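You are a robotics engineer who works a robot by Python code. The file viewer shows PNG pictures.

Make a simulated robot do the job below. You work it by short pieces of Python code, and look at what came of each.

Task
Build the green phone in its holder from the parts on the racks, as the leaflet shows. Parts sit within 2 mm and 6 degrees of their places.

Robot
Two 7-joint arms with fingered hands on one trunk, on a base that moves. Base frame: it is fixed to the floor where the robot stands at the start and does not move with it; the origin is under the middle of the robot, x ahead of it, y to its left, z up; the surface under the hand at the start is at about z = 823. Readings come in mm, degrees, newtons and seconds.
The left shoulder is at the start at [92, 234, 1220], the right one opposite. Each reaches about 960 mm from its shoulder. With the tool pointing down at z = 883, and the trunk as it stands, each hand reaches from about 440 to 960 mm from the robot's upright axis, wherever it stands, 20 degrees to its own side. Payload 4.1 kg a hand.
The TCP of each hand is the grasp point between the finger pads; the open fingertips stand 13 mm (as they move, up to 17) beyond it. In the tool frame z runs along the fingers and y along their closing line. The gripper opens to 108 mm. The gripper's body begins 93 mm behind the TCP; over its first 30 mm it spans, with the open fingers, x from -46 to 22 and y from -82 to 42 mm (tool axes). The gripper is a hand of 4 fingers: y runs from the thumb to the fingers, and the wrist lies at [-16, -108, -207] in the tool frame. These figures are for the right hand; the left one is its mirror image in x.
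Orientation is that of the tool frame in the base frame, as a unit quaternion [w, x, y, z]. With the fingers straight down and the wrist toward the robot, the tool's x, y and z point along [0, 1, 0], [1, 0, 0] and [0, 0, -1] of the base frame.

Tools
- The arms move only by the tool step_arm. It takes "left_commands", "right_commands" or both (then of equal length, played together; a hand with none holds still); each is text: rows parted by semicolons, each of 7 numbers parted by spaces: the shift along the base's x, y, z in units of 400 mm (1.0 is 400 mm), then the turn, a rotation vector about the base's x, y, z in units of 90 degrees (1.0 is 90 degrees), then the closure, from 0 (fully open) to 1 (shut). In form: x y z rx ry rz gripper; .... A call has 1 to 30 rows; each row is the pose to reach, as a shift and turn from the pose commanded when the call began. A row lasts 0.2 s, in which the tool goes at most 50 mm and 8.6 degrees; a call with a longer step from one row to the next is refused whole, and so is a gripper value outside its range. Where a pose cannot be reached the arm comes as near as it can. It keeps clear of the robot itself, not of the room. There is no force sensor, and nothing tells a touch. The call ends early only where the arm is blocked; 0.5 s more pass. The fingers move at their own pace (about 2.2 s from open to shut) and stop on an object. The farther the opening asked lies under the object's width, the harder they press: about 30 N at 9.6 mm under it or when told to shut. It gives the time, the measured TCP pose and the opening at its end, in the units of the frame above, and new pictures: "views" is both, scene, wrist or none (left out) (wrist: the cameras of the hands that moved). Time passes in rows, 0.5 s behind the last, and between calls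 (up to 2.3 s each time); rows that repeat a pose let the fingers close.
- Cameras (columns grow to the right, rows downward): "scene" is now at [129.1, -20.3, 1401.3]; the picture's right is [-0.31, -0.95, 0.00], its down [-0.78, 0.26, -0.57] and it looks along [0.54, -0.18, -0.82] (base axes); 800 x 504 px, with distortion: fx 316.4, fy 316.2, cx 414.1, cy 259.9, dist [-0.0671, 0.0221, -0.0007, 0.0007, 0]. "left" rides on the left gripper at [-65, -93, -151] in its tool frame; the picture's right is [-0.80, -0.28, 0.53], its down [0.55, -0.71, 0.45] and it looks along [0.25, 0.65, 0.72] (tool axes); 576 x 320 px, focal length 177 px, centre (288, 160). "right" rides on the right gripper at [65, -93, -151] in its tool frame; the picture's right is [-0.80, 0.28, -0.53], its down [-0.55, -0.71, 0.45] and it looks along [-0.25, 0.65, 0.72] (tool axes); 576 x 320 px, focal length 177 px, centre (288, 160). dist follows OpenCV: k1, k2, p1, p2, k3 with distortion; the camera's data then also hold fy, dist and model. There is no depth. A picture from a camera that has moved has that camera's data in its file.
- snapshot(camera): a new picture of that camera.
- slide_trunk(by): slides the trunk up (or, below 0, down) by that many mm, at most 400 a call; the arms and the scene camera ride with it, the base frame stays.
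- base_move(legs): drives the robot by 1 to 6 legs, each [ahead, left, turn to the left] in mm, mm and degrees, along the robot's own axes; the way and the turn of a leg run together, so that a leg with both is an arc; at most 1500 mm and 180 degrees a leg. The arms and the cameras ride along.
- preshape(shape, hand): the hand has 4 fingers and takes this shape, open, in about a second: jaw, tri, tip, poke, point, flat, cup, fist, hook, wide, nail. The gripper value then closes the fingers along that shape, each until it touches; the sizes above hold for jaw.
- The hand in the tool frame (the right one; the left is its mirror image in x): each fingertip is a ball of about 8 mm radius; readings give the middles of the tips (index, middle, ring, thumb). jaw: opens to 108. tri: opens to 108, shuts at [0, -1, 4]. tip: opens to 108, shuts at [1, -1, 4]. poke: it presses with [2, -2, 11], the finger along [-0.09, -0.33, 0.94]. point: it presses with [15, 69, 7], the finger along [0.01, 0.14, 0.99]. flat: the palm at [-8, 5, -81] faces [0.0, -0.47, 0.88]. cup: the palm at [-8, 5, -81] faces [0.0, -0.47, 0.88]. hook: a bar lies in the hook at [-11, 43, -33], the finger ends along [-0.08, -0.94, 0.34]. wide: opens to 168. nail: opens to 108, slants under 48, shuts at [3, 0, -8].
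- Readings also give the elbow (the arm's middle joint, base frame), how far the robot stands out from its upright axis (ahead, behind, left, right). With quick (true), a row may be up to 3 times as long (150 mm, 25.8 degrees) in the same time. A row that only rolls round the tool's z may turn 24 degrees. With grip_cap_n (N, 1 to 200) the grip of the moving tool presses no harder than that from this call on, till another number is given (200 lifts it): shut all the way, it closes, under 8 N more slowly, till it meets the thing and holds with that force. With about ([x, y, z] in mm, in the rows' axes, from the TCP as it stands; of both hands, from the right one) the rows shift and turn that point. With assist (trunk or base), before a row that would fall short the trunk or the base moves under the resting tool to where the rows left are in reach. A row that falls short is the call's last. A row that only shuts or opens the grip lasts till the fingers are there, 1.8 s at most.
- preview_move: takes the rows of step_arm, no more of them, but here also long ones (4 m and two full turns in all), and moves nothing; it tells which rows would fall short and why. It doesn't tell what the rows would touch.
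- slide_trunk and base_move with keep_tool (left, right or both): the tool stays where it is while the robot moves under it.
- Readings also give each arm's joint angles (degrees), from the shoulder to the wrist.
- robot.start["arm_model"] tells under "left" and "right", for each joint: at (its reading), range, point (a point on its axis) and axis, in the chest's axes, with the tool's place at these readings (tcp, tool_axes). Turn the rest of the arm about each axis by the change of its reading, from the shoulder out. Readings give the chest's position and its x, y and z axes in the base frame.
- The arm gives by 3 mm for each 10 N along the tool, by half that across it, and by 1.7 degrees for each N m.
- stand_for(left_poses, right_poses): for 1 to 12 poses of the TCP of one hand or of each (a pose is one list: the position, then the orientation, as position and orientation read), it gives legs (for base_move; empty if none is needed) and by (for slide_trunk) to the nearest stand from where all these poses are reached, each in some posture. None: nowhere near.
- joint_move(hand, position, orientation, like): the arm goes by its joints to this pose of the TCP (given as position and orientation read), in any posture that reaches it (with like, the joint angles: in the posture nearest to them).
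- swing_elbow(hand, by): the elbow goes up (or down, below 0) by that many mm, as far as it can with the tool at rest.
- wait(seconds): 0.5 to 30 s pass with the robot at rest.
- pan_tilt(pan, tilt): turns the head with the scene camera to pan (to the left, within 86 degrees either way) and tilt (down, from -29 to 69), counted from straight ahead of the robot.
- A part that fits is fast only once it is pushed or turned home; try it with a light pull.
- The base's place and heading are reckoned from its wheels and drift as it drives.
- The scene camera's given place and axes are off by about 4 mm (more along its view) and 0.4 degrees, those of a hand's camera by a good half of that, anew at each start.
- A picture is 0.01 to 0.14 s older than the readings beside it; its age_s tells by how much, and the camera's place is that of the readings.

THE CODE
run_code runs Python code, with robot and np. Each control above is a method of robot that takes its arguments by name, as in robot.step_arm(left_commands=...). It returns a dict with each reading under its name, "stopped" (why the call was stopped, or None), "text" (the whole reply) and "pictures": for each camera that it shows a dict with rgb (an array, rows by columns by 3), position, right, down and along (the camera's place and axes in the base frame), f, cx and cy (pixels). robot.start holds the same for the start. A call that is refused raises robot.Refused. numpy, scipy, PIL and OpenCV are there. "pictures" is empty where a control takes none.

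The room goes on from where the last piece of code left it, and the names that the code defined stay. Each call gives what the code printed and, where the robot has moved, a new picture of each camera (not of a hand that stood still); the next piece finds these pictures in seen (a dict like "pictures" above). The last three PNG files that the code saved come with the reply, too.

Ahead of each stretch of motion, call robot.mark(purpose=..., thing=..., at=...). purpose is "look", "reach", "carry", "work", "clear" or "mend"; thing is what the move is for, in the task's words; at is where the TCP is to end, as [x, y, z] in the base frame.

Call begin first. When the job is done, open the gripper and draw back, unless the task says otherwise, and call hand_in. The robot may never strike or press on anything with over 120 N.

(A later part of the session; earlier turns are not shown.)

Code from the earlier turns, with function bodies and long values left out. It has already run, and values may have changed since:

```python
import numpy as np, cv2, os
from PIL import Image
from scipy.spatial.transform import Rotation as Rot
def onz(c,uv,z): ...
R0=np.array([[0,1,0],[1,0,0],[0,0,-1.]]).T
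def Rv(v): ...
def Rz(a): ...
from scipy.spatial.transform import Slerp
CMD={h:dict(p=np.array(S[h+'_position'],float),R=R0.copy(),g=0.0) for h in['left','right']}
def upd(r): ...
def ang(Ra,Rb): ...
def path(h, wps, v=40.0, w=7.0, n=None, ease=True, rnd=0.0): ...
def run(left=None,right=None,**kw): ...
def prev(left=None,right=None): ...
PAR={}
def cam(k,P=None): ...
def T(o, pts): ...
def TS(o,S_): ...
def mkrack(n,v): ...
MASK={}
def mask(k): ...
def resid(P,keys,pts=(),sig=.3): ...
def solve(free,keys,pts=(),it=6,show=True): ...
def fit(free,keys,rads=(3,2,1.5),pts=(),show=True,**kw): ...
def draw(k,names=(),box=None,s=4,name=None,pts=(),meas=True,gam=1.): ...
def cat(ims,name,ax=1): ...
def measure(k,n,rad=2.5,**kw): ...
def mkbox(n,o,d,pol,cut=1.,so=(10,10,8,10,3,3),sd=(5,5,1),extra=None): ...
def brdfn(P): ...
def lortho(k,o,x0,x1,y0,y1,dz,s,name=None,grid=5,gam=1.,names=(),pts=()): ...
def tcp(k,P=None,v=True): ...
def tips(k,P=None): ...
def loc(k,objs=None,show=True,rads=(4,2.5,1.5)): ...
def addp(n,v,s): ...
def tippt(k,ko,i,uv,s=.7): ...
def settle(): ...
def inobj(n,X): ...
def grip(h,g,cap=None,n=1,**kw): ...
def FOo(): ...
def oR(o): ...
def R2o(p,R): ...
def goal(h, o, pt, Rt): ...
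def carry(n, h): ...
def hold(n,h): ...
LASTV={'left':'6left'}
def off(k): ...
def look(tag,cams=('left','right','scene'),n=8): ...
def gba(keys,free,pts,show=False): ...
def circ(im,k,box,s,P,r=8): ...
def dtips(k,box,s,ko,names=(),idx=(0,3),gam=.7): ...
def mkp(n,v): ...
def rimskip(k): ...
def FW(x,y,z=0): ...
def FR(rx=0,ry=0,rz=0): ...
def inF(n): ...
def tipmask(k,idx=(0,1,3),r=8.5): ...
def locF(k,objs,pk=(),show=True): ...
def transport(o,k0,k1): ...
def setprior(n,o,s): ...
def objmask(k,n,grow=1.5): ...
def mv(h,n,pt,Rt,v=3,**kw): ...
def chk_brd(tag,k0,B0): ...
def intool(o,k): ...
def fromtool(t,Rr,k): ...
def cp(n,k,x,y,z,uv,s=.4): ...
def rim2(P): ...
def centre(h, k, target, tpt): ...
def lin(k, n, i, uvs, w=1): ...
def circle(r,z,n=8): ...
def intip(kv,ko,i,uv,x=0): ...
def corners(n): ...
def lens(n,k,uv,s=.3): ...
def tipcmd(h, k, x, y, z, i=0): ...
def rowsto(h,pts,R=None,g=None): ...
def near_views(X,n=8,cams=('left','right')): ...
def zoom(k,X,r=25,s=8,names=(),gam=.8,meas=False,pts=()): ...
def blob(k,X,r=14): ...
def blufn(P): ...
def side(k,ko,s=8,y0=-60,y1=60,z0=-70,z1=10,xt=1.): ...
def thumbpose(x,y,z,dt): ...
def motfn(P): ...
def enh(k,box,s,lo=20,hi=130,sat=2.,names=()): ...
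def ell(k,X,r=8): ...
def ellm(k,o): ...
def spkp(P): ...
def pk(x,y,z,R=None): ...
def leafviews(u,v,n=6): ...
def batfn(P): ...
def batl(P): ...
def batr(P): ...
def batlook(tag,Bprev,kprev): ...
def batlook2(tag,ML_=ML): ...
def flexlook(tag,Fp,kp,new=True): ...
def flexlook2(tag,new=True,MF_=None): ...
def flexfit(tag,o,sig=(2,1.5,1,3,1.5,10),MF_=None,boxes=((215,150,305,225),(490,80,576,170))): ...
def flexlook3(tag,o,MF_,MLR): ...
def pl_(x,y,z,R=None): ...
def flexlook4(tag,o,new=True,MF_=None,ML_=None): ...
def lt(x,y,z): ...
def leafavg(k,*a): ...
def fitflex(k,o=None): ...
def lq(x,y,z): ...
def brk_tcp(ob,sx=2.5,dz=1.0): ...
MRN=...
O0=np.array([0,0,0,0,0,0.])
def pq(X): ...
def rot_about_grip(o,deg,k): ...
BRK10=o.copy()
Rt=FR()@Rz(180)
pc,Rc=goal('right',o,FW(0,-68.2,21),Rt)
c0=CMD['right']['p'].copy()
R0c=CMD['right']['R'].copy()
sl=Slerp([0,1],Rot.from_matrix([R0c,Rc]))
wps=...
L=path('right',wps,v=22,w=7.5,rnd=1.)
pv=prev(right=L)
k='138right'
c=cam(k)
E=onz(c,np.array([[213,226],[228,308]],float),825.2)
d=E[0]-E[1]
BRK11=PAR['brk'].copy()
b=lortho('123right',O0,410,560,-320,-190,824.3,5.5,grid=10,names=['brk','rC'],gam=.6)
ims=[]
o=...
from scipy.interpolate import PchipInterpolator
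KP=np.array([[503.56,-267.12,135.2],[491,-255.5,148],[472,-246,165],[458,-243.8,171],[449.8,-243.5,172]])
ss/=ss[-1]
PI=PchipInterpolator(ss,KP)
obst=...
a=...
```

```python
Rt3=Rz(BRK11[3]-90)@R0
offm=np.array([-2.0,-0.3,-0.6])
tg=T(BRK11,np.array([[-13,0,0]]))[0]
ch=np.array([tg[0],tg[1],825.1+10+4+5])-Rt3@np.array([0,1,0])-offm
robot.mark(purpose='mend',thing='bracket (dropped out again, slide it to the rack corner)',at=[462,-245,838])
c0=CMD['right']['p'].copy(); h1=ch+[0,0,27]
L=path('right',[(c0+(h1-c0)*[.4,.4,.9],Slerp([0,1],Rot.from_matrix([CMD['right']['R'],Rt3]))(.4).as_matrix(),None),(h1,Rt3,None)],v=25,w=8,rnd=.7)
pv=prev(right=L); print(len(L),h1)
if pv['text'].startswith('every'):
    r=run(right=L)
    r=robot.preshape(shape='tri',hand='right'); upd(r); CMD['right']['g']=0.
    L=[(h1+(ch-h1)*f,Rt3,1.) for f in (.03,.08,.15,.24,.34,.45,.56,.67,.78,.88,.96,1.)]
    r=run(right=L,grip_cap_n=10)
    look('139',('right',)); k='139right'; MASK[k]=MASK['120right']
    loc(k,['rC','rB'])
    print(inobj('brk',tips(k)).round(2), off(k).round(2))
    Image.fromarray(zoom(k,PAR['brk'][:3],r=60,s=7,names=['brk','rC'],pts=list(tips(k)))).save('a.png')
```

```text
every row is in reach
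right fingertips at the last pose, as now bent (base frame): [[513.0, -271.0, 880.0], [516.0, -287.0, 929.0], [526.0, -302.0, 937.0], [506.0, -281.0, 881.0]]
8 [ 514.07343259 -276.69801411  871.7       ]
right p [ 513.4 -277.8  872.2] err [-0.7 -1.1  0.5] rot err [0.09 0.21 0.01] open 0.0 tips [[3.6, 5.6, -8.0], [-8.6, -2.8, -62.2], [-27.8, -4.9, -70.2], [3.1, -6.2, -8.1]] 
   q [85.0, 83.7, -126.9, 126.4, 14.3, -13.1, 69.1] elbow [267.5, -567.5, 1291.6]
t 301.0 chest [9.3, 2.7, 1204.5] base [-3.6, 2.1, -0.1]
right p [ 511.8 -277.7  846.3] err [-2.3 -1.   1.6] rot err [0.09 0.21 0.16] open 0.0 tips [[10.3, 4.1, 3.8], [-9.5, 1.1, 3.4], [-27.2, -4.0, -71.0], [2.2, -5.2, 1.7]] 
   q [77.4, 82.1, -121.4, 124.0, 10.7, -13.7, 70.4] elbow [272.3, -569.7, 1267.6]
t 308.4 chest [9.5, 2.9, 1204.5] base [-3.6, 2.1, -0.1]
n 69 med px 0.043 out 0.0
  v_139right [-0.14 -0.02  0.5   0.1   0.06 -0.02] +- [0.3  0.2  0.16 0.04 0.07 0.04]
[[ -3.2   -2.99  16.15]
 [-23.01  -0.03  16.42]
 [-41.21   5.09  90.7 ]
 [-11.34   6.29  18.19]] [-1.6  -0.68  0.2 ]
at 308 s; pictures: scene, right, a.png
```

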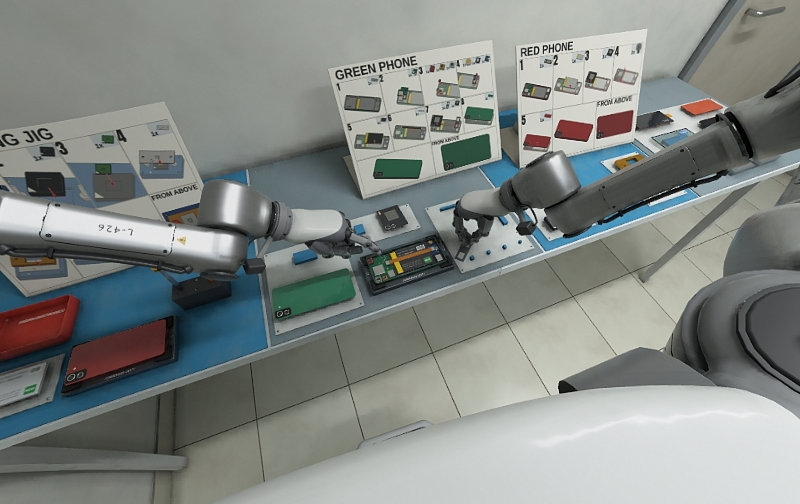

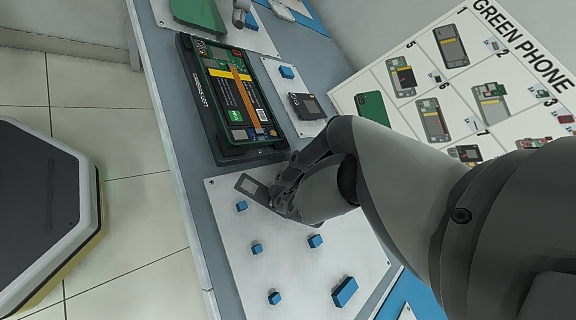

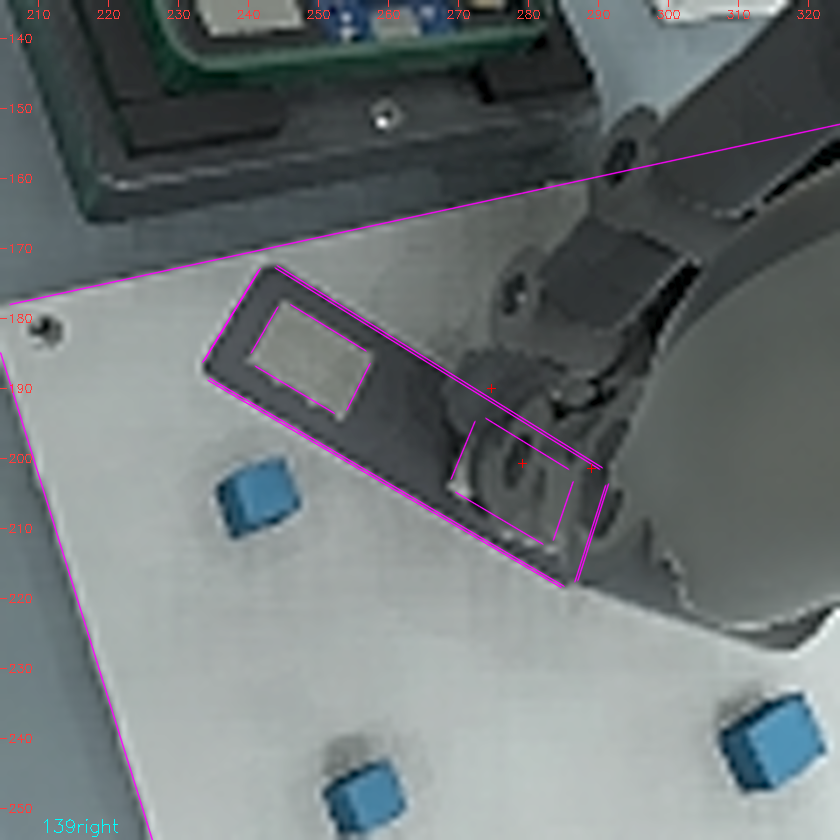

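```python
c0=CMD['right']['p'].copy(); cdn=c0+oR(BRK11)@np.array([0,-1.,0])+[0,0,-8.9]
B0=np.r_[BRK11[:2],0]; offs=np.array([-1.6,-0.7,0])
def slide_cmd(x,y,a):
    dR=Rz(a-BRK11[3]); return np.array([x,y,0])+dR@(cdn+offs-B0)-offs, dR@Rt3
L=rowsto('right',[c0+(cdn-c0)*f for f in (.45,.85,1.)])
for s in (.04,.14,.26,.38,.5,.62,.73,.8):
    p_,R_=slide_cmd(*PI(s)); L.append((p_,R_,1.))
r=run(right=L)
look('140',('right',)); k='140right'; MASK[k]=MASK['120right']
loc(k,['rC','rim2'])
x,y,a=PI(.8); setprior('brk',[x,y,825.1,a,0,0],[5,5,.2,8,.2,.2]); im0=zoom(k,PAR['brk'][:3],r=60,s=7,names=['brk','rC'],pts=list(tips(k)))
fit(['brk'],[(k,'brk')],rads=(5,3,2,1.5))
print(inobj('brk',tips(k)).round(2), off(k).round(2))
cat([im0,zoom(k,PAR['brk'][:3],r=60,s=7,names=['brk','rC'],meas=True)],'a.png');
```

```text
right p [ 475.9 -245.8  839.2] err [-1.   0.   3.4] rot err [ 0.    0.   -0.14] open 0.0 tips [[9.1, 2.9, 4.2], [-9.8, 1.2, 1.6], [-27.2, -4.0, -71.0], [1.4, -5.2, 3.4]] 
   q [91.4, 73.8, -139.4, 118.4, 5.1, 9.7, 54.6] elbow [322.5, -535.7, 1299.5]
t 311.1 chest [9.3, 3.2, 1204.5] base [-3.6, 2.1, -0.1]
n 36 med px 0.053 out 0.0
  v_140right [-0.82 -0.78  0.31 -0.1   0.12  0.03] +- [0.32 0.34 0.39 0.1  0.08 0.06]
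n 7 med px 0.148 out 0.0
  brk [ 461.67 -245.81  825.1   170.4    -0.01   -0.01] +- [0.23 0.24 0.2  0.56 0.2  0.2 ]
[[ -5.27  -4.71   9.39]
 [-24.16  -2.85  11.94]
 [-41.68   2.45  84.51]
 [-12.9    3.45  10.18]] [-0.78 -0.66  2.86]
at 311 s; pictures: scene, right, a.png
```

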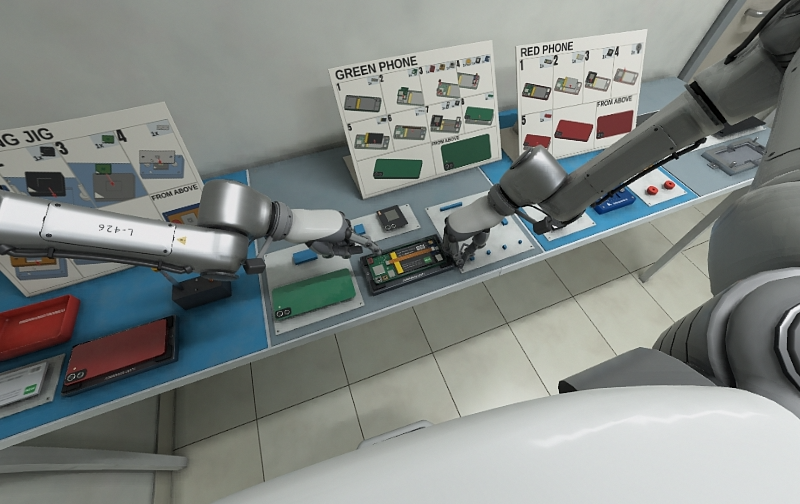

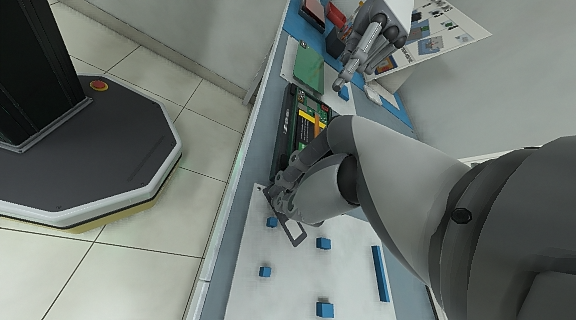

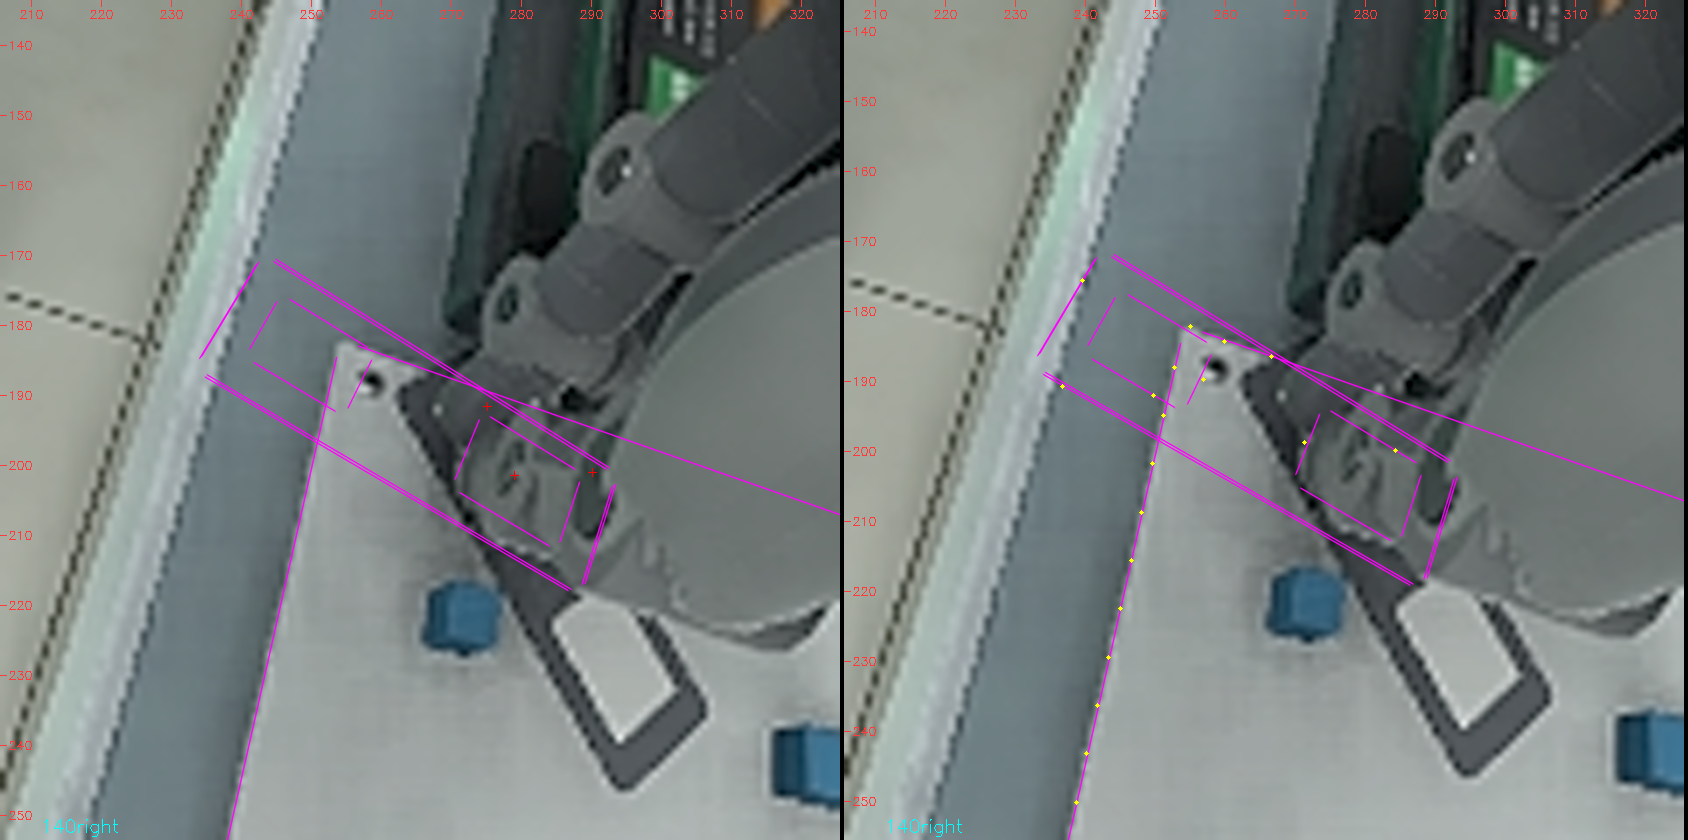

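```python
MASK[k]=[[(266,186),(274,170),(290,148),(330,112),(365,112),(470,163),(576,138),(576,320),(425,320),(420,280),(362,210),(328,226),(312,229),(290,220),(276,215),(268,204)]]
c=cam(k); E=onz(c,np.array([[261.5,190],[294.5,247.5],[307.5,235]],float),825.2); print(E.round(1))
d=E[0]-E[1]; a=np.degrees(np.arctan2(d[1],d[0])); ctr=(E[0]+E[2])/2
setprior('brk',[ctr[0],ctr[1],825.1,a,0,0],[4,4,.3,5,1,1]); fit(['brk'],[(k,'brk')],rads=(3,2,1.5))
BRK12=PAR['brk'].copy()
print(T(BRK12,np.array([[34.5,11,0],[34.5,-11,0],[-34.5,11,0],[-34.5,-11,0]])).round(1))
print(inobj('brk',tips(k)).round(2), tips(k).round(1))
look('140',('scene','left'))
a=lortho(k,O0,420,540,-300,-200,824.8,7,grid=10,names=['brk','rC'],gam=.6,pts=[np.r_[t[:2],824.8] for t in tips(k)[[0,1,3]]])
cat([a,zoom('140scene',BRK12[:3],r=28,s=15,names=['brk'],gam=.6)],'a.png');
```

```text
[[ 455.6 -241.6  825.2]
 [ 505.7 -287.6  825.2]
 [ 520.9 -271.4  825.2]]
n 13 med px 0.067 out 0.0
  brk [ 488.11 -256.19  825.08  136.77    0.24   -0.13] +- [0.29 0.21 0.3  0.72 0.85 0.95]
[[ 455.4 -240.6  825.2]
 [ 470.5 -224.5  825.1]
 [ 505.7 -287.8  825. ]
 [ 520.8 -271.8  825. ]]
[[ 24.62   3.74   9.33]
 [  7.86  -5.16  11.96]
 [ -9.52 -10.15  84.58]
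 [ 13.74   6.32  10.13]] [[ 467.7 -242.   834.5]
 [ 486.  -247.   837. ]
 [ 502.4 -255.2  909.6]
 [ 473.8 -251.4  835.3]]
at 311 s; pictures: a.png
```

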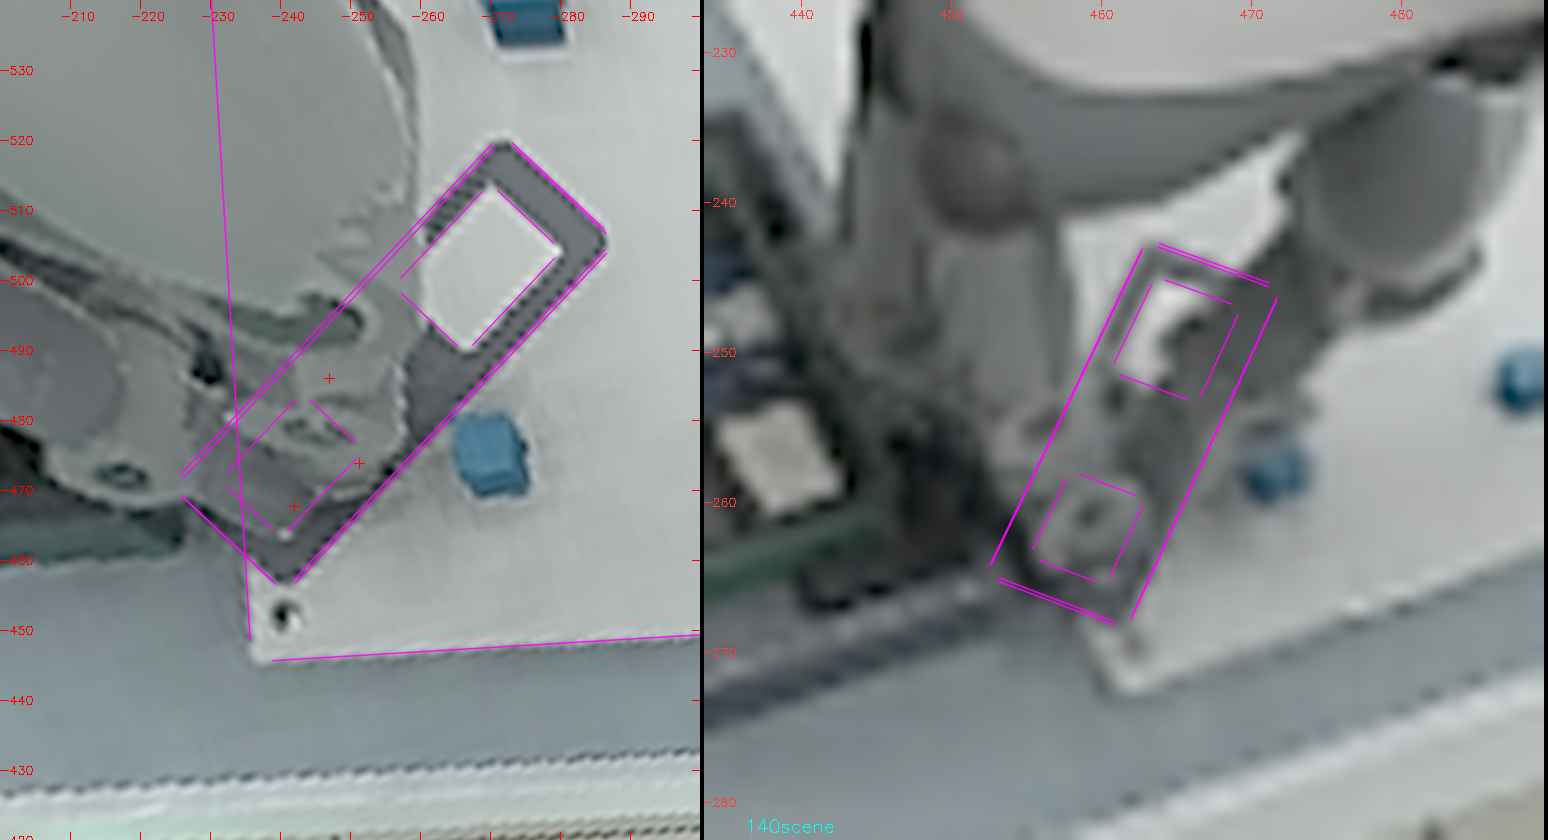

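```python
c0=CMD['right']['p'].copy(); d1=np.array([451.5-467.7,-251.8+242,0.3])
r=run(right=rowsto('right',[c0+d1*np.array(f) for f in ([.08,.2,1],[.28,.48,1],[.55,.74,1],[.82,.92,1],[1,1,1])]))
look('141',('right',)); k='141right'; MASK[k]=MASK['140right']
loc(k,['rC','rim2'])
print(tips(k).round(1), off(k).round(2))
PAR['brk']=np.array([476,-253,825.1,169,0,0])
a=lortho(k,O0,420,540,-300,-200,824.8,7,grid=10,names=['brk','rC'],gam=.6,pts=[np.r_[t[:2],824.8] for t in tips(k)[[0,1,3]]])
Image.fromarray(a).save('a.png')
```

```text
right p [ 458.5 -255.9  838.8] err [-2.2 -0.3  2.7] rot err [ 0.12  0.1  -0.02] open 0.0 tips [[9.1, 2.9, 4.2], [-9.7, -0.1, 1.3], [-27.2, -4.0, -71.0], [1.4, -5.2, 3.4]] 
   q [90.8, 76.3, -140.1, 120.2, 3.7, 9.4, 53.5] elbow [306.2, -541.7, 1300.3]
t 312.6 chest [8.1, 2.8, 1205.1] base [-3.6, 2.1, -0.1]
n 30 med px 0.07 out 0.0
  v_141right [-0.95  0.13  0.09  0.05  0.12  0.03] +- [0.3  0.43 0.44 0.09 0.08 0.07]
[[ 450.5 -250.8  834.1]
 [ 468.5 -257.   836.9]
 [ 485.3 -264.1  909.1]
 [ 456.7 -260.1  834.8]] [-1.69  0.4   2.12]
at 313 s; pictures: scene, right, a.png
```

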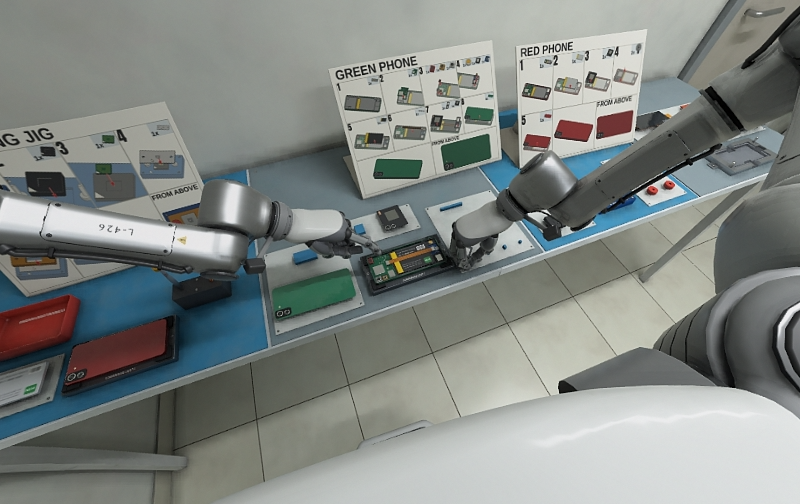

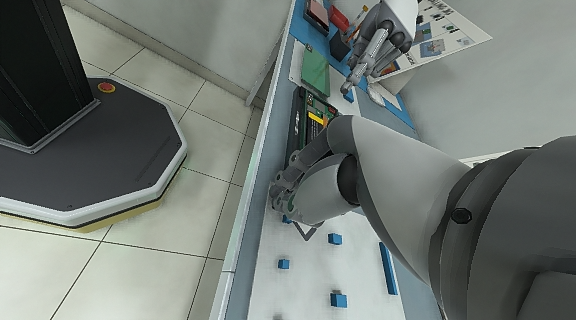

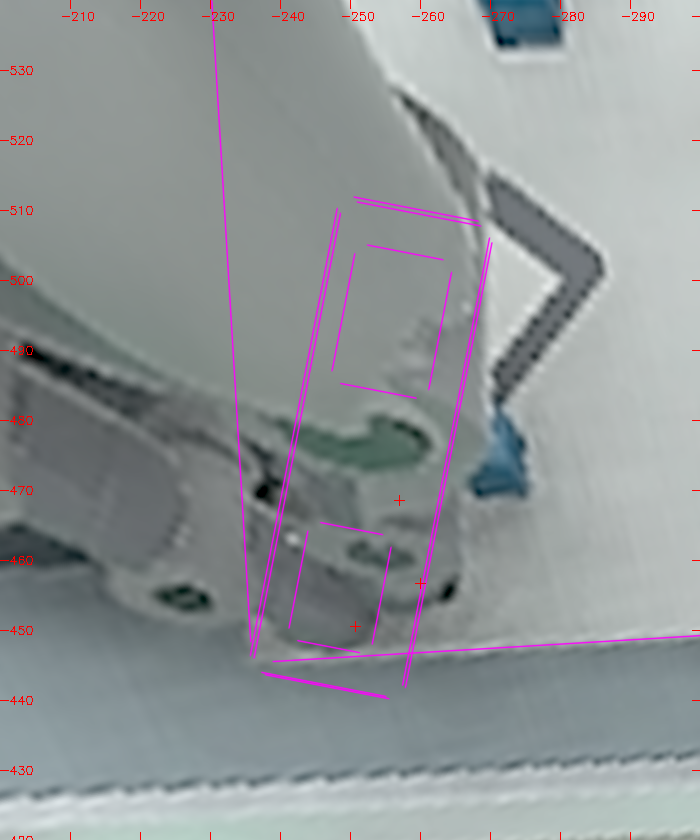

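```python
MASK[k]=[[(266,186),(274,170),(290,148),(330,112),(365,112),(470,163),(576,138),(576,320),(425,320),(420,280),(362,210),(328,226),(312,229),(290,221),(276,215),(268,204)]]
setprior('brk',[483,-256,825.1,141,0,0],[4,4,.1,5,.1,.1]); fit(['brk'],[(k,'brk')],rads=(4,3,2,1.5))
BRK13=PAR['brk'].copy(); print(T(BRK13,np.array([[34.5,11,0],[34.5,-11,0],[-34.5,11,0],[-34.5,-11,0]])).round(1))
a=lortho(k,O0,420,540,-300,-200,824.8,7,grid=10,names=['brk','rC'],gam=.6)
Image.fromarray(a).save('a.png')
```

```text
n 6 med px 0.058 out 0.0
  brk [ 482.07 -257.28  825.1   141.54    0.     -0.  ] +- [0.47 0.54 0.1  1.68 0.1  0.1 ]
[[ 448.2 -244.4  825.1]
 [ 461.9 -227.2  825.1]
 [ 502.2 -287.4  825.1]
 [ 515.9 -270.1  825.1]]
at 313 s; pictures: a.png
```

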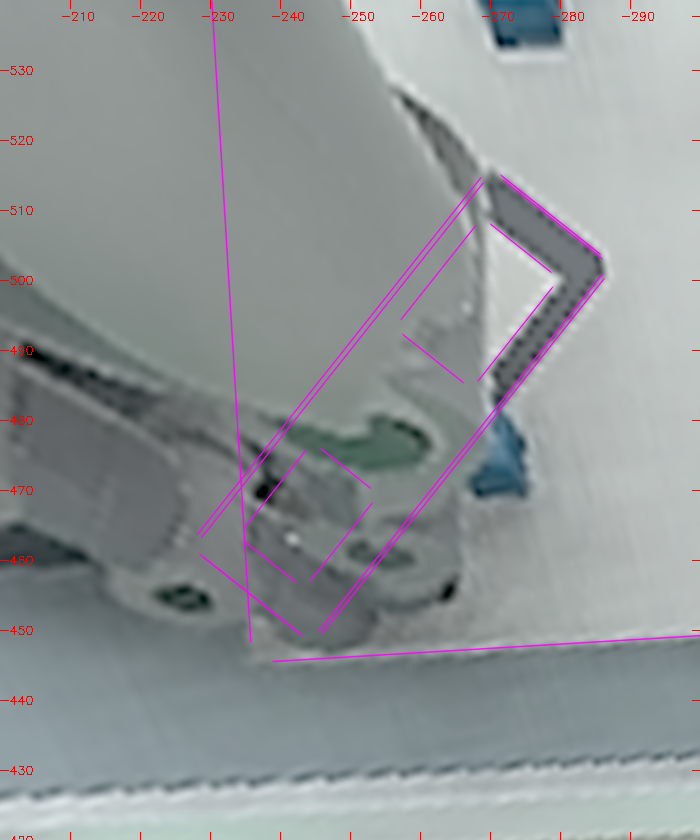

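```python
IDX=np.array([9.1,2.9,4.2]); offs=np.array([-1.6,-0.3,-0.5])
def idx_cmd(x,y,a,z,m=(-19,-2)):
    R_=Rz(a-90)@R0; P_=np.array([x,y,0])+Rz(a)@np.array([m[0],m[1],0]); P_[2]=z
    return P_-R_@IDX-offs,R_,1.
A=BRK13[[0,1,3]]; zc=832.4
C=np.array([470.,-222.6]); mC=np.array([34.5,-11.])
def piv(a): 
    q=C-Rz(a)[:2,:2]@mC; return q[0],q[1],a
c0=CMD['right']['p'].copy(); R0c=CMD['right']['R'].copy()
pA,RA,_=idx_cmd(*A,zc); sl=Slerp([0,1],Rot.from_matrix([R0c,RA]))
L=[(c0+[0,0,6],R0c,1.)]+[(np.r_[(c0+(pA-c0)*f)[:2],pA[2]+h],sl(g).as_matrix(),1.) for f,g,h in ((.15,.2,14),(.5,.45,17),(.85,.7,15),(1,.92,8),(1,1,3),(1,1,0))]
B=np.array(piv(A[2])); print(A,B,piv(172))
L+=[idx_cmd(*(A+(B-A)*f),zc) for f in (.4,1.)]+[idx_cmd(*piv(a),zc) for a in (147,154,161,168,172)]
print([round(ang(L[i][1],L[i+1][1]),1) for i in range(len(L)-1)])
r=run(right=L)
look('142',('right',)); k='142right'; MASK[k]=MASK['141right']
loc(k,['rC','rim2'])
x,y,a=piv(172); PAR['brk']=np.array([x,y,825.1,a,0,0])
print(inobj('brk',tips(k)).round(2), off(k).round(2))
a=lortho(k,O0,420,550,-300,-200,824.8,7,grid=10,names=['brk','rC'],gam=.6,pts=[np.r_[t[:2],824.8] for t in tips(k)[[0,1,3]]])
Image.fromarray(a).save('a.png')
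```

```text
[ 482.06699261 -257.28149625  141.54127809] [ 490.17398989 -252.67091838  141.54127809] (np.float64(502.63334426102347), np.float64(-238.29442073927953), 172)
[np.float64(5.7), np.float64(7.1), np.float64(7.1), np.float64(6.2), np.float64(2.3), np.float64(0.0), np.float64(0.0), np.float64(0.0), np.float64(5.5), np.float64(7.0), np.float64(7.0), np.float64(7.0), np.float64(4.0)]
right p [ 530.7 -243.1  839.5] err [-1.2 -0.3  2.4] rot err [-0.11  0.12 -0.02] open 0.0 tips [[10.1, 3.9, 4.0], [-9.7, -0.1, 1.3], [-27.2, -4.0, -71.0], [1.6, -4.9, 1.6]] 
   q [92.4, 67.7, -138.6, 107.9, 5.9, 17.8, 57.3] elbow [352.8, -504.8, 1299.3]
t 315.9 chest [8.6, 1.6, 1206.7] base [-3.7, 2.1, -0.1]
n 57 med px 0.083 out 0.04
  v_142right [-0.52  0.11  0.44 -0.03  0.06  0.08] +- [0.35 0.28 0.25 0.08 0.08 0.05]
[[-17.4   -2.37   8.82]
 [-37.22   1.58  11.49]
 [-54.9    5.23  83.76]
 [-25.93   6.41  11.23]] [-2.26 -0.81  0.81]
at 316 s; pictures: scene, right, a.png
```

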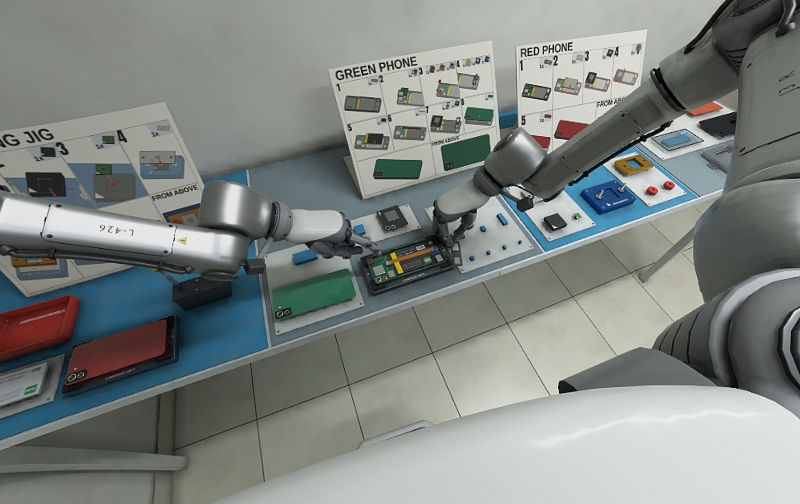

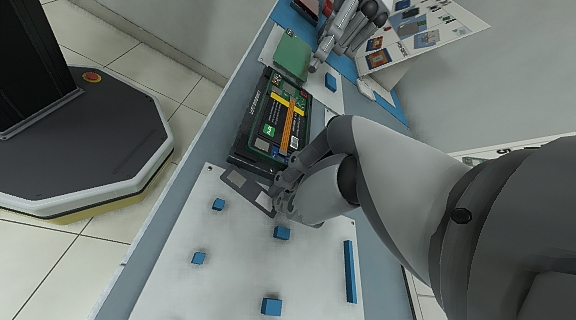

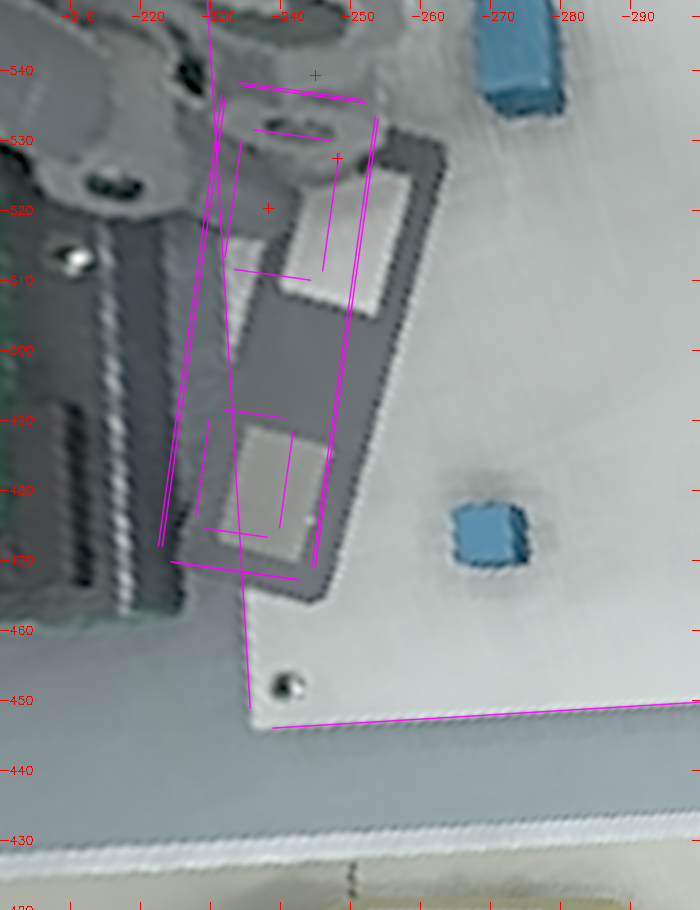

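```python
setprior('brk',[499.5,-244.5,825.1,166,0,0],[4,4,.1,5,.1,.1]); fit(['brk'],[(k,'brk')],rads=(3,2,1.5))
BRK14=PAR['brk'].copy(); A=BRK14[[0,1,3]]
print(inobj('brk',tips(k)).round(2))
IDX=np.array([10.1,3.9,4.0]); offs=np.array([-2.0,-0.5,-0.5])
Rh=Rz(79)@R0
def idx2(x,y,z,m=(-9,-2.5)):
    P_=np.array([x,y,0])+Rz(A[2])@np.array([m[0],m[1],0]); P_[2]=z
    return P_-Rh@IDX-offs,Rh,1.
c0=CMD['right']['p'].copy(); pA=idx2(A[0],A[1],zc)[0]
L=[(c0+[0,0,5],CMD['right']['R'],1.)]+[(np.r_[(c0+(pA-c0)*f)[:2],pA[2]+h],Rh,1.) for f,h in ((.5,7),(1,4),(1,0))]
L+=[idx2(x,y,zc) for x,y in ((A[0]-3,A[1]-.4),(A[0]-12,A[1]-.6),(A[0]-24,A[1]+.5),(A[0]-35,-242.8),(458,-242.5),(456,-242.5))]
r=run(right=L)
look('143',('right',)); k='143right'; MASK[k]=MASK['141right']
loc(k,['rC','rim2'])
PAR['brk']=np.array([456,-242.5,825.1,A[2],0,0])
print(inobj('brk',tips(k)).round(2), off(k).round(2))
a=lortho(k,O0,405,520,-300,-200,824.8,7,grid=10,names=['brk','rC'],gam=.6,pts=[np.r_[t[:2],824.8] for t in tips(k)[[0,1,3]]])
Image.fromarray(a).save('a.png')
```

```text
n 22 med px 0.174 out 0.0
  brk [ 499.19 -244.82  825.09  164.62    0.01    0.  ] +- [0.13 0.1  0.1  0.27 0.1  0.1 ]
[[-18.55 -11.78   8.84]
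 [-38.7  -10.41  11.5 ]
 [-56.71  -9.05  83.77]
 [-28.13  -4.18  11.24]]
right p [ 474.9 -249.1  839.4] err [-1.6 -1.4  2.5] rot err [0.02 0.23 0.22] open 0.0 tips [[10.1, 3.9, 4.0], [-9.7, -0.1, 1.3], [-27.2, -4.0, -71.0], [1.6, -4.9, 1.6]] 
   q [90.7, 74.3, -138.9, 118.1, 3.0, 9.8, 56.8] elbow [315.2, -534.4, 1301.1]
t 318.4 chest [8.4, 1.7, 1206.8] base [-3.6, 2.1, -0.1]
n 37 med px 0.091 out 0.0
  v_143right [-0.87 -0.01 -0.14  0.    0.03  0.09] +- [0.31 0.37 0.4  0.1  0.08 0.05]
[[ -9.07  -0.75   9.3 ]
 [-29.15   1.64  11.89]
 [-47.35   3.79  84.09]
 [-18.27   7.33  11.68]] [-2.34 -2.16  1.45]
at 318 s; pictures: scene, right, a.png
```

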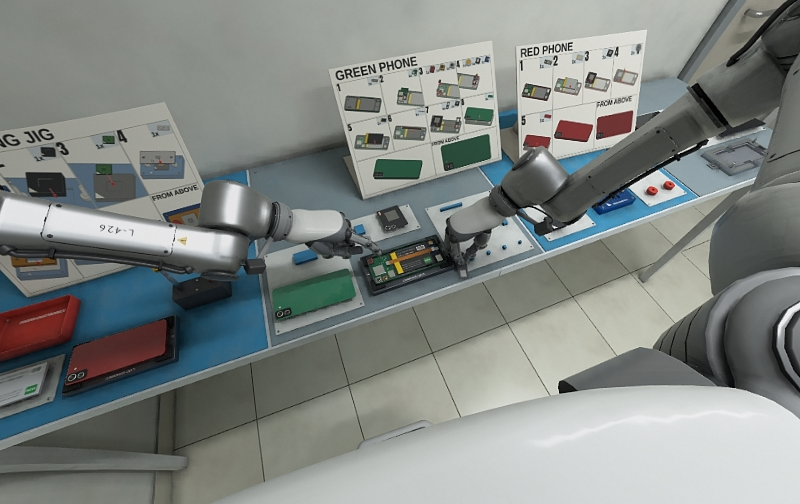

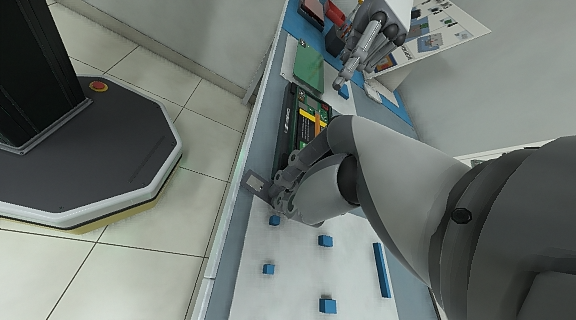

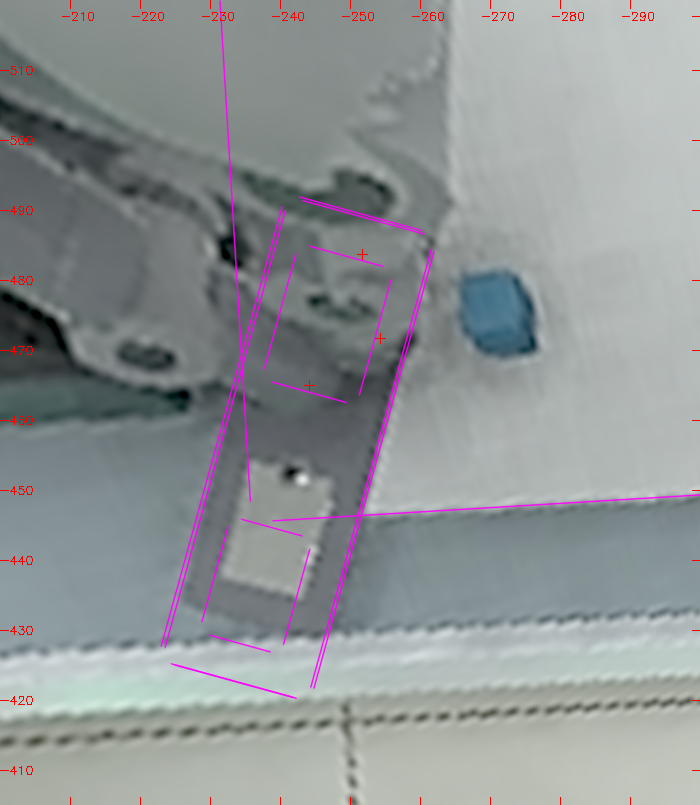

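```python
MASK[k]=[[(264,184),(274,168),(290,148),(330,112),(365,112),(470,163),(576,138),(576,320),(425,320),(420,280),(362,210),(328,226),(312,229),(290,221),(276,215),(268,204)]]
setprior('brk',[464.3,-245,825.1,164.6,0,0],[4,4,.1,3,.1,.1]); fit(['brk'],[(k,'brk')],rads=(3,2,1.5))
b0=PAR['brk'].copy(); print(inobj('brk',tips(k))[0].round(2))
c0=CMD['right']['p'].copy(); d1=np.array([450.6-b0[0],-242.6-b0[1],0.]); print(d1)
r=run(right=rowsto('right',[c0+d1*f for f in (.2,.5,.8,1.)]))
look('144',('right',)); k='144right'; MASK[k]=MASK['143right']
loc(k,['rC','rim2'])
o=b0.copy(); o[:2]+=d1[:2]*.9; setprior('brk',o,[4,4,.1,3,.1,.1]); fit(['brk'],[(k,'brk')],rads=(3,2,1.5))
print(inobj('brk',tips(k)).round(2), off(k).round(2))
a=lortho(k,O0,405,520,-300,-200,824.8,7,grid=10,names=['brk','rC'],gam=.6,pts=[np.r_[t[:2],824.8] for t in tips(k)[[0,1,3]]])
Image.fromarray(a).save('a.png')
```

```text
n 14 med px 0.175 out 0.0
  brk [ 464.07 -244.81  825.1   166.5    -0.01    0.  ] +- [0.18 0.33 0.1  0.88 0.1  0.1 ]
[-0.71 -0.81  9.3 ]
[-13.47290622   2.20779888   0.        ]
right p [ 462.5 -245.   839.4] err [-0.5  0.5  2.5] rot err [0.02 0.23 0.22] open 0.0 tips [[10.1, 3.9, 4.0], [-9.7, -0.1, 1.3], [-27.2, -4.0, -71.0], [1.6, -4.9, 1.6]] 
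   q [90.2, 75.2, -138.9, 120.4, 2.2, 7.9, 56.6] elbow [315.4, -538.4, 1298.0]
t 319.7 chest [8.3, 1.7, 1206.8] base [-3.6, 2.1, -0.1]
n 32 med px 0.058 out 0.03
  v_144right [-0.66 -0.09  0.25 -0.03  0.08 -0.04] +- [0.31 0.41 0.42 0.09 0.08 0.07]
n 15 med px 0.104 out 0.0
  brk [ 451.49 -240.4   825.1   163.8    -0.01   -0.  ] +- [0.17 0.27 0.1  0.75 0.1  0.1 ]
[[ -0.54  -0.61   9.69]
 [-20.64   1.51  12.27]
 [-38.91   3.45  84.46]
 [ -9.84   7.34  12.06]] [-1.64 -0.16  1.84]
at 320 s; pictures: scene, right, a.png
```

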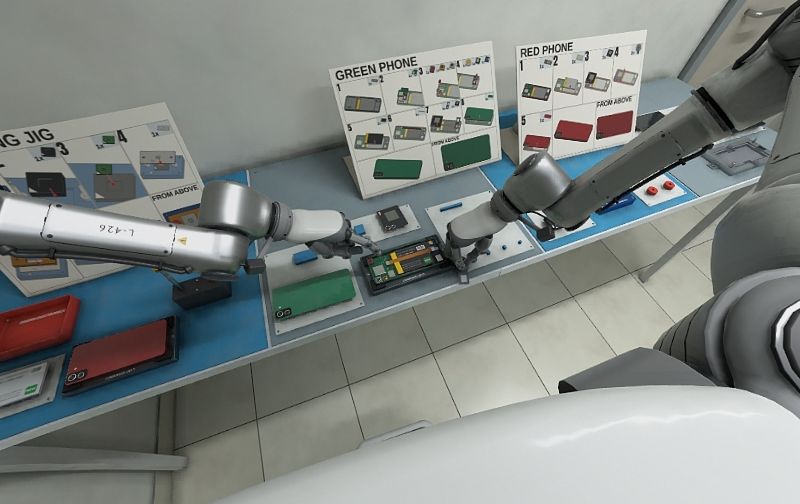

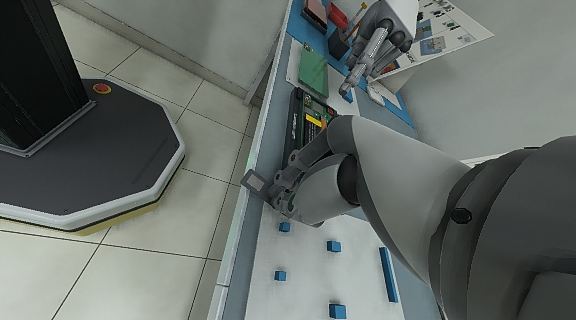

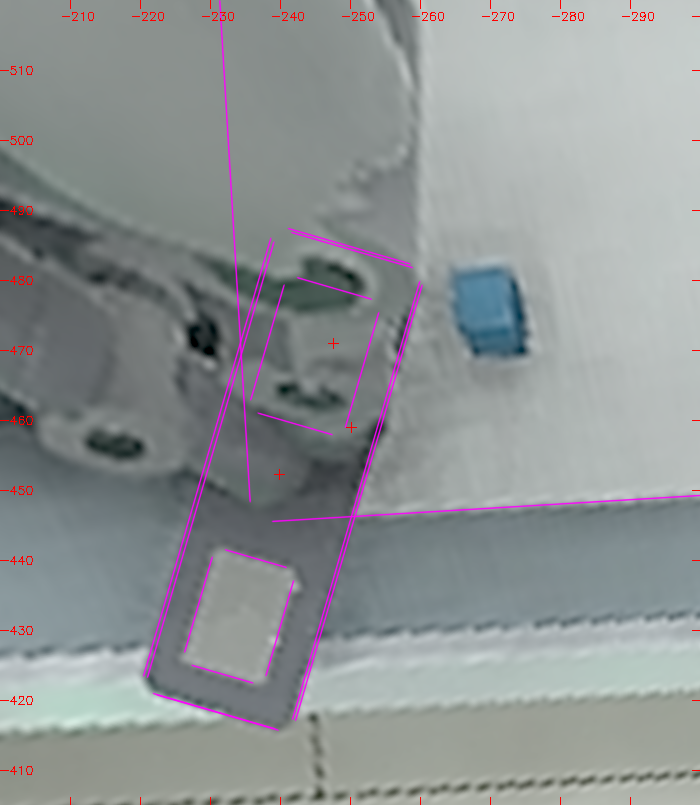

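```python
c0=CMD['right']['p'].copy()+[-1.4,-.9,0]
BRK15=PAR['brk'].copy(); BRK15[:2]+=[-1.3,-.8]
Ry=Rz(76.5)@R0
for sgn in (1,-1):
    Rn4=Rv(sgn*3.0*Ry[:,0])@Ry
    if (Rn4@np.array([0,-20,0]))[2]<0: break
tg=T(BRK15,np.array([[7.3,0,0]]))[0]; tg[2]=823.5
offm=np.array([-2.0,-0.6,-0.5])
cg=tg-Rn4@np.array([1.3,-0.7,0])-offm; h1=cg+[0,0,49]
sl=Slerp([0,1],Rot.from_matrix([Rh,Rn4]))
L=rowsto('right',[c0,c0+[0,0,1.5],c0+[0,0,3.2],c0+[0,0,7]])+[(c0+(h1-c0)*[f*f,f*f,.2+.8*f],sl(f).as_matrix(),1.) for f in (.4,.8,1.)]
r=run(right=L)
robot.mark(purpose='reach',thing='bracket (overhanging half)',at=(cg+offm).tolist())
r=robot.preshape(shape='nail',hand='right'); upd(r); CMD['right']['g']=0.
h2=cg+[0,0,13]; g23=1-23/108
L=[(h1+(h2-h1)*f,Rn4,g23) for f in (.02,.05,.1,.17,.26,.38,.52,.66,.8,.92,.98,1.)]
r=run(right=L,grip_cap_n=4)
look('145',('right',)); k='145right'; MASK[k]=MASK['123right']
loc(k,['rC','rim2'])
setprior('brk',BRK15,[2,2,.1,3,.1,.1]); fit(['brk'],[(k,'brk')],rads=(3,2,1.5))
print(tcp(k)[0].round(2),inobj('brk',tips(k)).round(2), off(k).round(2))
Image.fromarray(zoom(k,PAR['brk'][:3],r=60,s=7,names=['brk','rC'],pts=list(tips(k)),gam=.65)).save('a.png')
```

```text
right p [ 445.2 -237.2  872.8] err [-1.4  1.  -0.2] rot err [-0.01 -0.1  -0.06] open 0.0 tips [[9.8, 3.9, 3.3], [-9.7, -0.1, 1.3], [-27.2, -4.0, -71.0], [2.1, -4.8, 1.7]] 
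   q [92.1, 80.8, -138.6, 126.6, 1.7, 6.0, 57.5] elbow [282.1, -558.8, 1311.0]
t 321.7 chest [8.7, 1.4, 1206.7] base [-3.6, 2.1, -0.1]
right p [ 445.1 -239.   839. ] err [-1.5 -0.8  2. ] rot err [-0.01 -0.1  -0.06] open 23.0 tips [[2.3, 19.3, -7.5], [-9.5, -4.5, -50.4], [-26.9, -7.5, -59.5], [0.5, -20.1, -8.9]] 
   q [82.5, 79.3, -131.8, 123.9, 2.0, 4.6, 54.5] elbow [287.5, -559.5, 1274.7]
t 326.9 chest [8.6, 1.4, 1206.7] base [-3.6, 2.1, -0.1]
n 20 med px 0.073 out 0.0
  v_145right [-0.33  0.49  0.46  0.05  0.18 -0.02] +- [0.28 0.45 0.47 0.09 0.08 0.07]
n 15 med px 0.055 out 0.0
  brk [ 449.21 -241.7   825.1   163.66   -0.01   -0.  ] +- [0.19 0.32 0.1  0.9  0.1  0.1 ]
[ 444.35 -238.86  836.86] [[  8.72 -20.12  20.2 ]
 [ -4.51   5.1   61.85]
 [-22.09   7.63  70.75]
 [  4.87  19.15  19.66]] [-2.26 -0.68 -0.18]
at 327 s; pictures: scene, right, a.png
```

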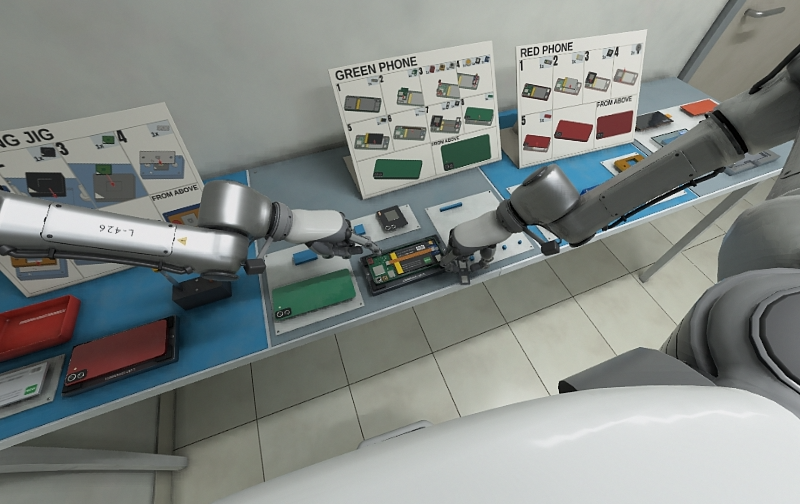

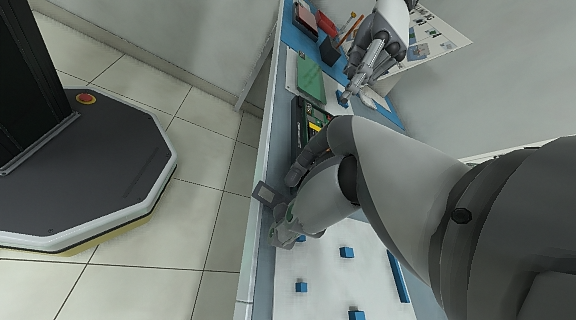

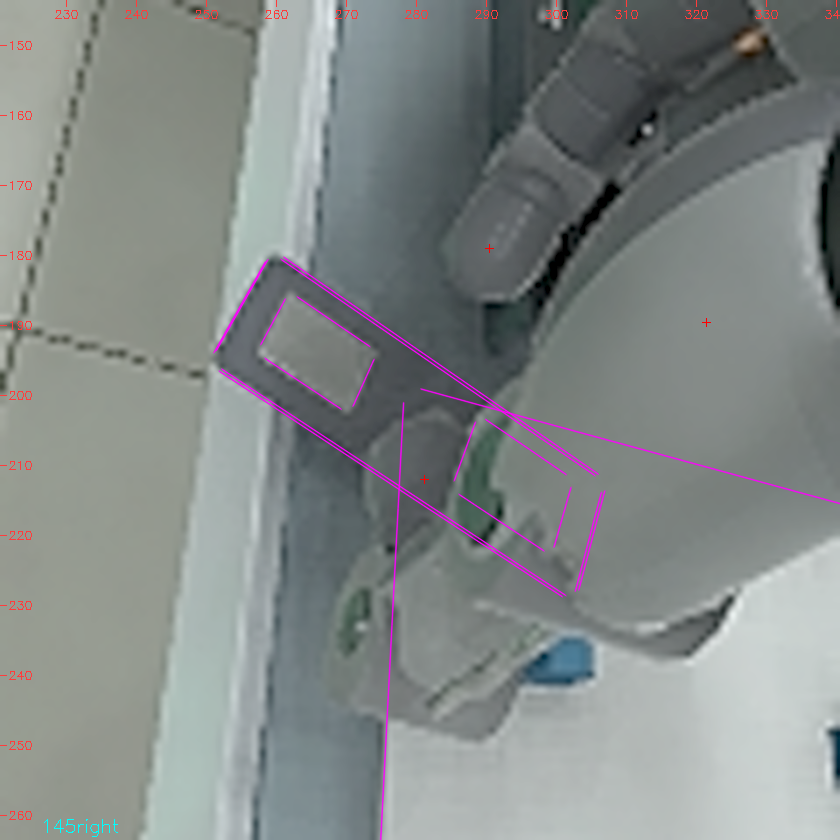

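```python
BRK16=PAR['brk'].copy()
c0=CMD['right']['p'].copy(); d=oR(BRK16)@np.array([0.,-0.2,-14.0])
r=run(right=[(c0+d*f,Rn4,g23) for f in (.35,.7,.92,1.)])
look('146',('right',)); k='146right'; MASK[k]=MASK['123right']
loc(k,['rC','rim2'])
print(tcp(k)[0].round(2),inobj('brk',tips(k))[[0,3]].round(2), off(k).round(2))
Image.fromarray(zoom(k,PAR['brk'][:3],r=50,s=8,names=['brk','rC'],pts=list(tips(k)),gam=.65)).save('a.png')
```

```text
right p [ 444.4 -239.4  824.3] err [-2.3 -1.4  1.3] rot err [-0.01 -0.11  0.06] open 23.2 tips [[2.3, 19.3, -7.5], [-9.5, -4.5, -50.4], [-26.9, -7.5, -59.5], [0.5, -20.1, -8.9]] 
   q [79.0, 78.4, -129.2, 122.8, 2.1, 4.0, 53.5] elbow [291.6, -562.5, 1261.3]
t 328.1 chest [8.5, 1.4, 1206.8] base [-3.6, 2.1, -0.1]
n 14 med px 0.143 out 0.0
  v_146right [ 0.88  0.73  1.    0.01  0.19 -0.01] +- [0.26 0.55 0.51 0.12 0.08 0.07]
[ 444.73 -239.02  822.45] [[  8.31 -20.07   5.8 ]
 [  4.48  19.21   5.24]] [-1.93 -1.04 -0.59]
at 328 s; pictures: scene, right, a.png
```

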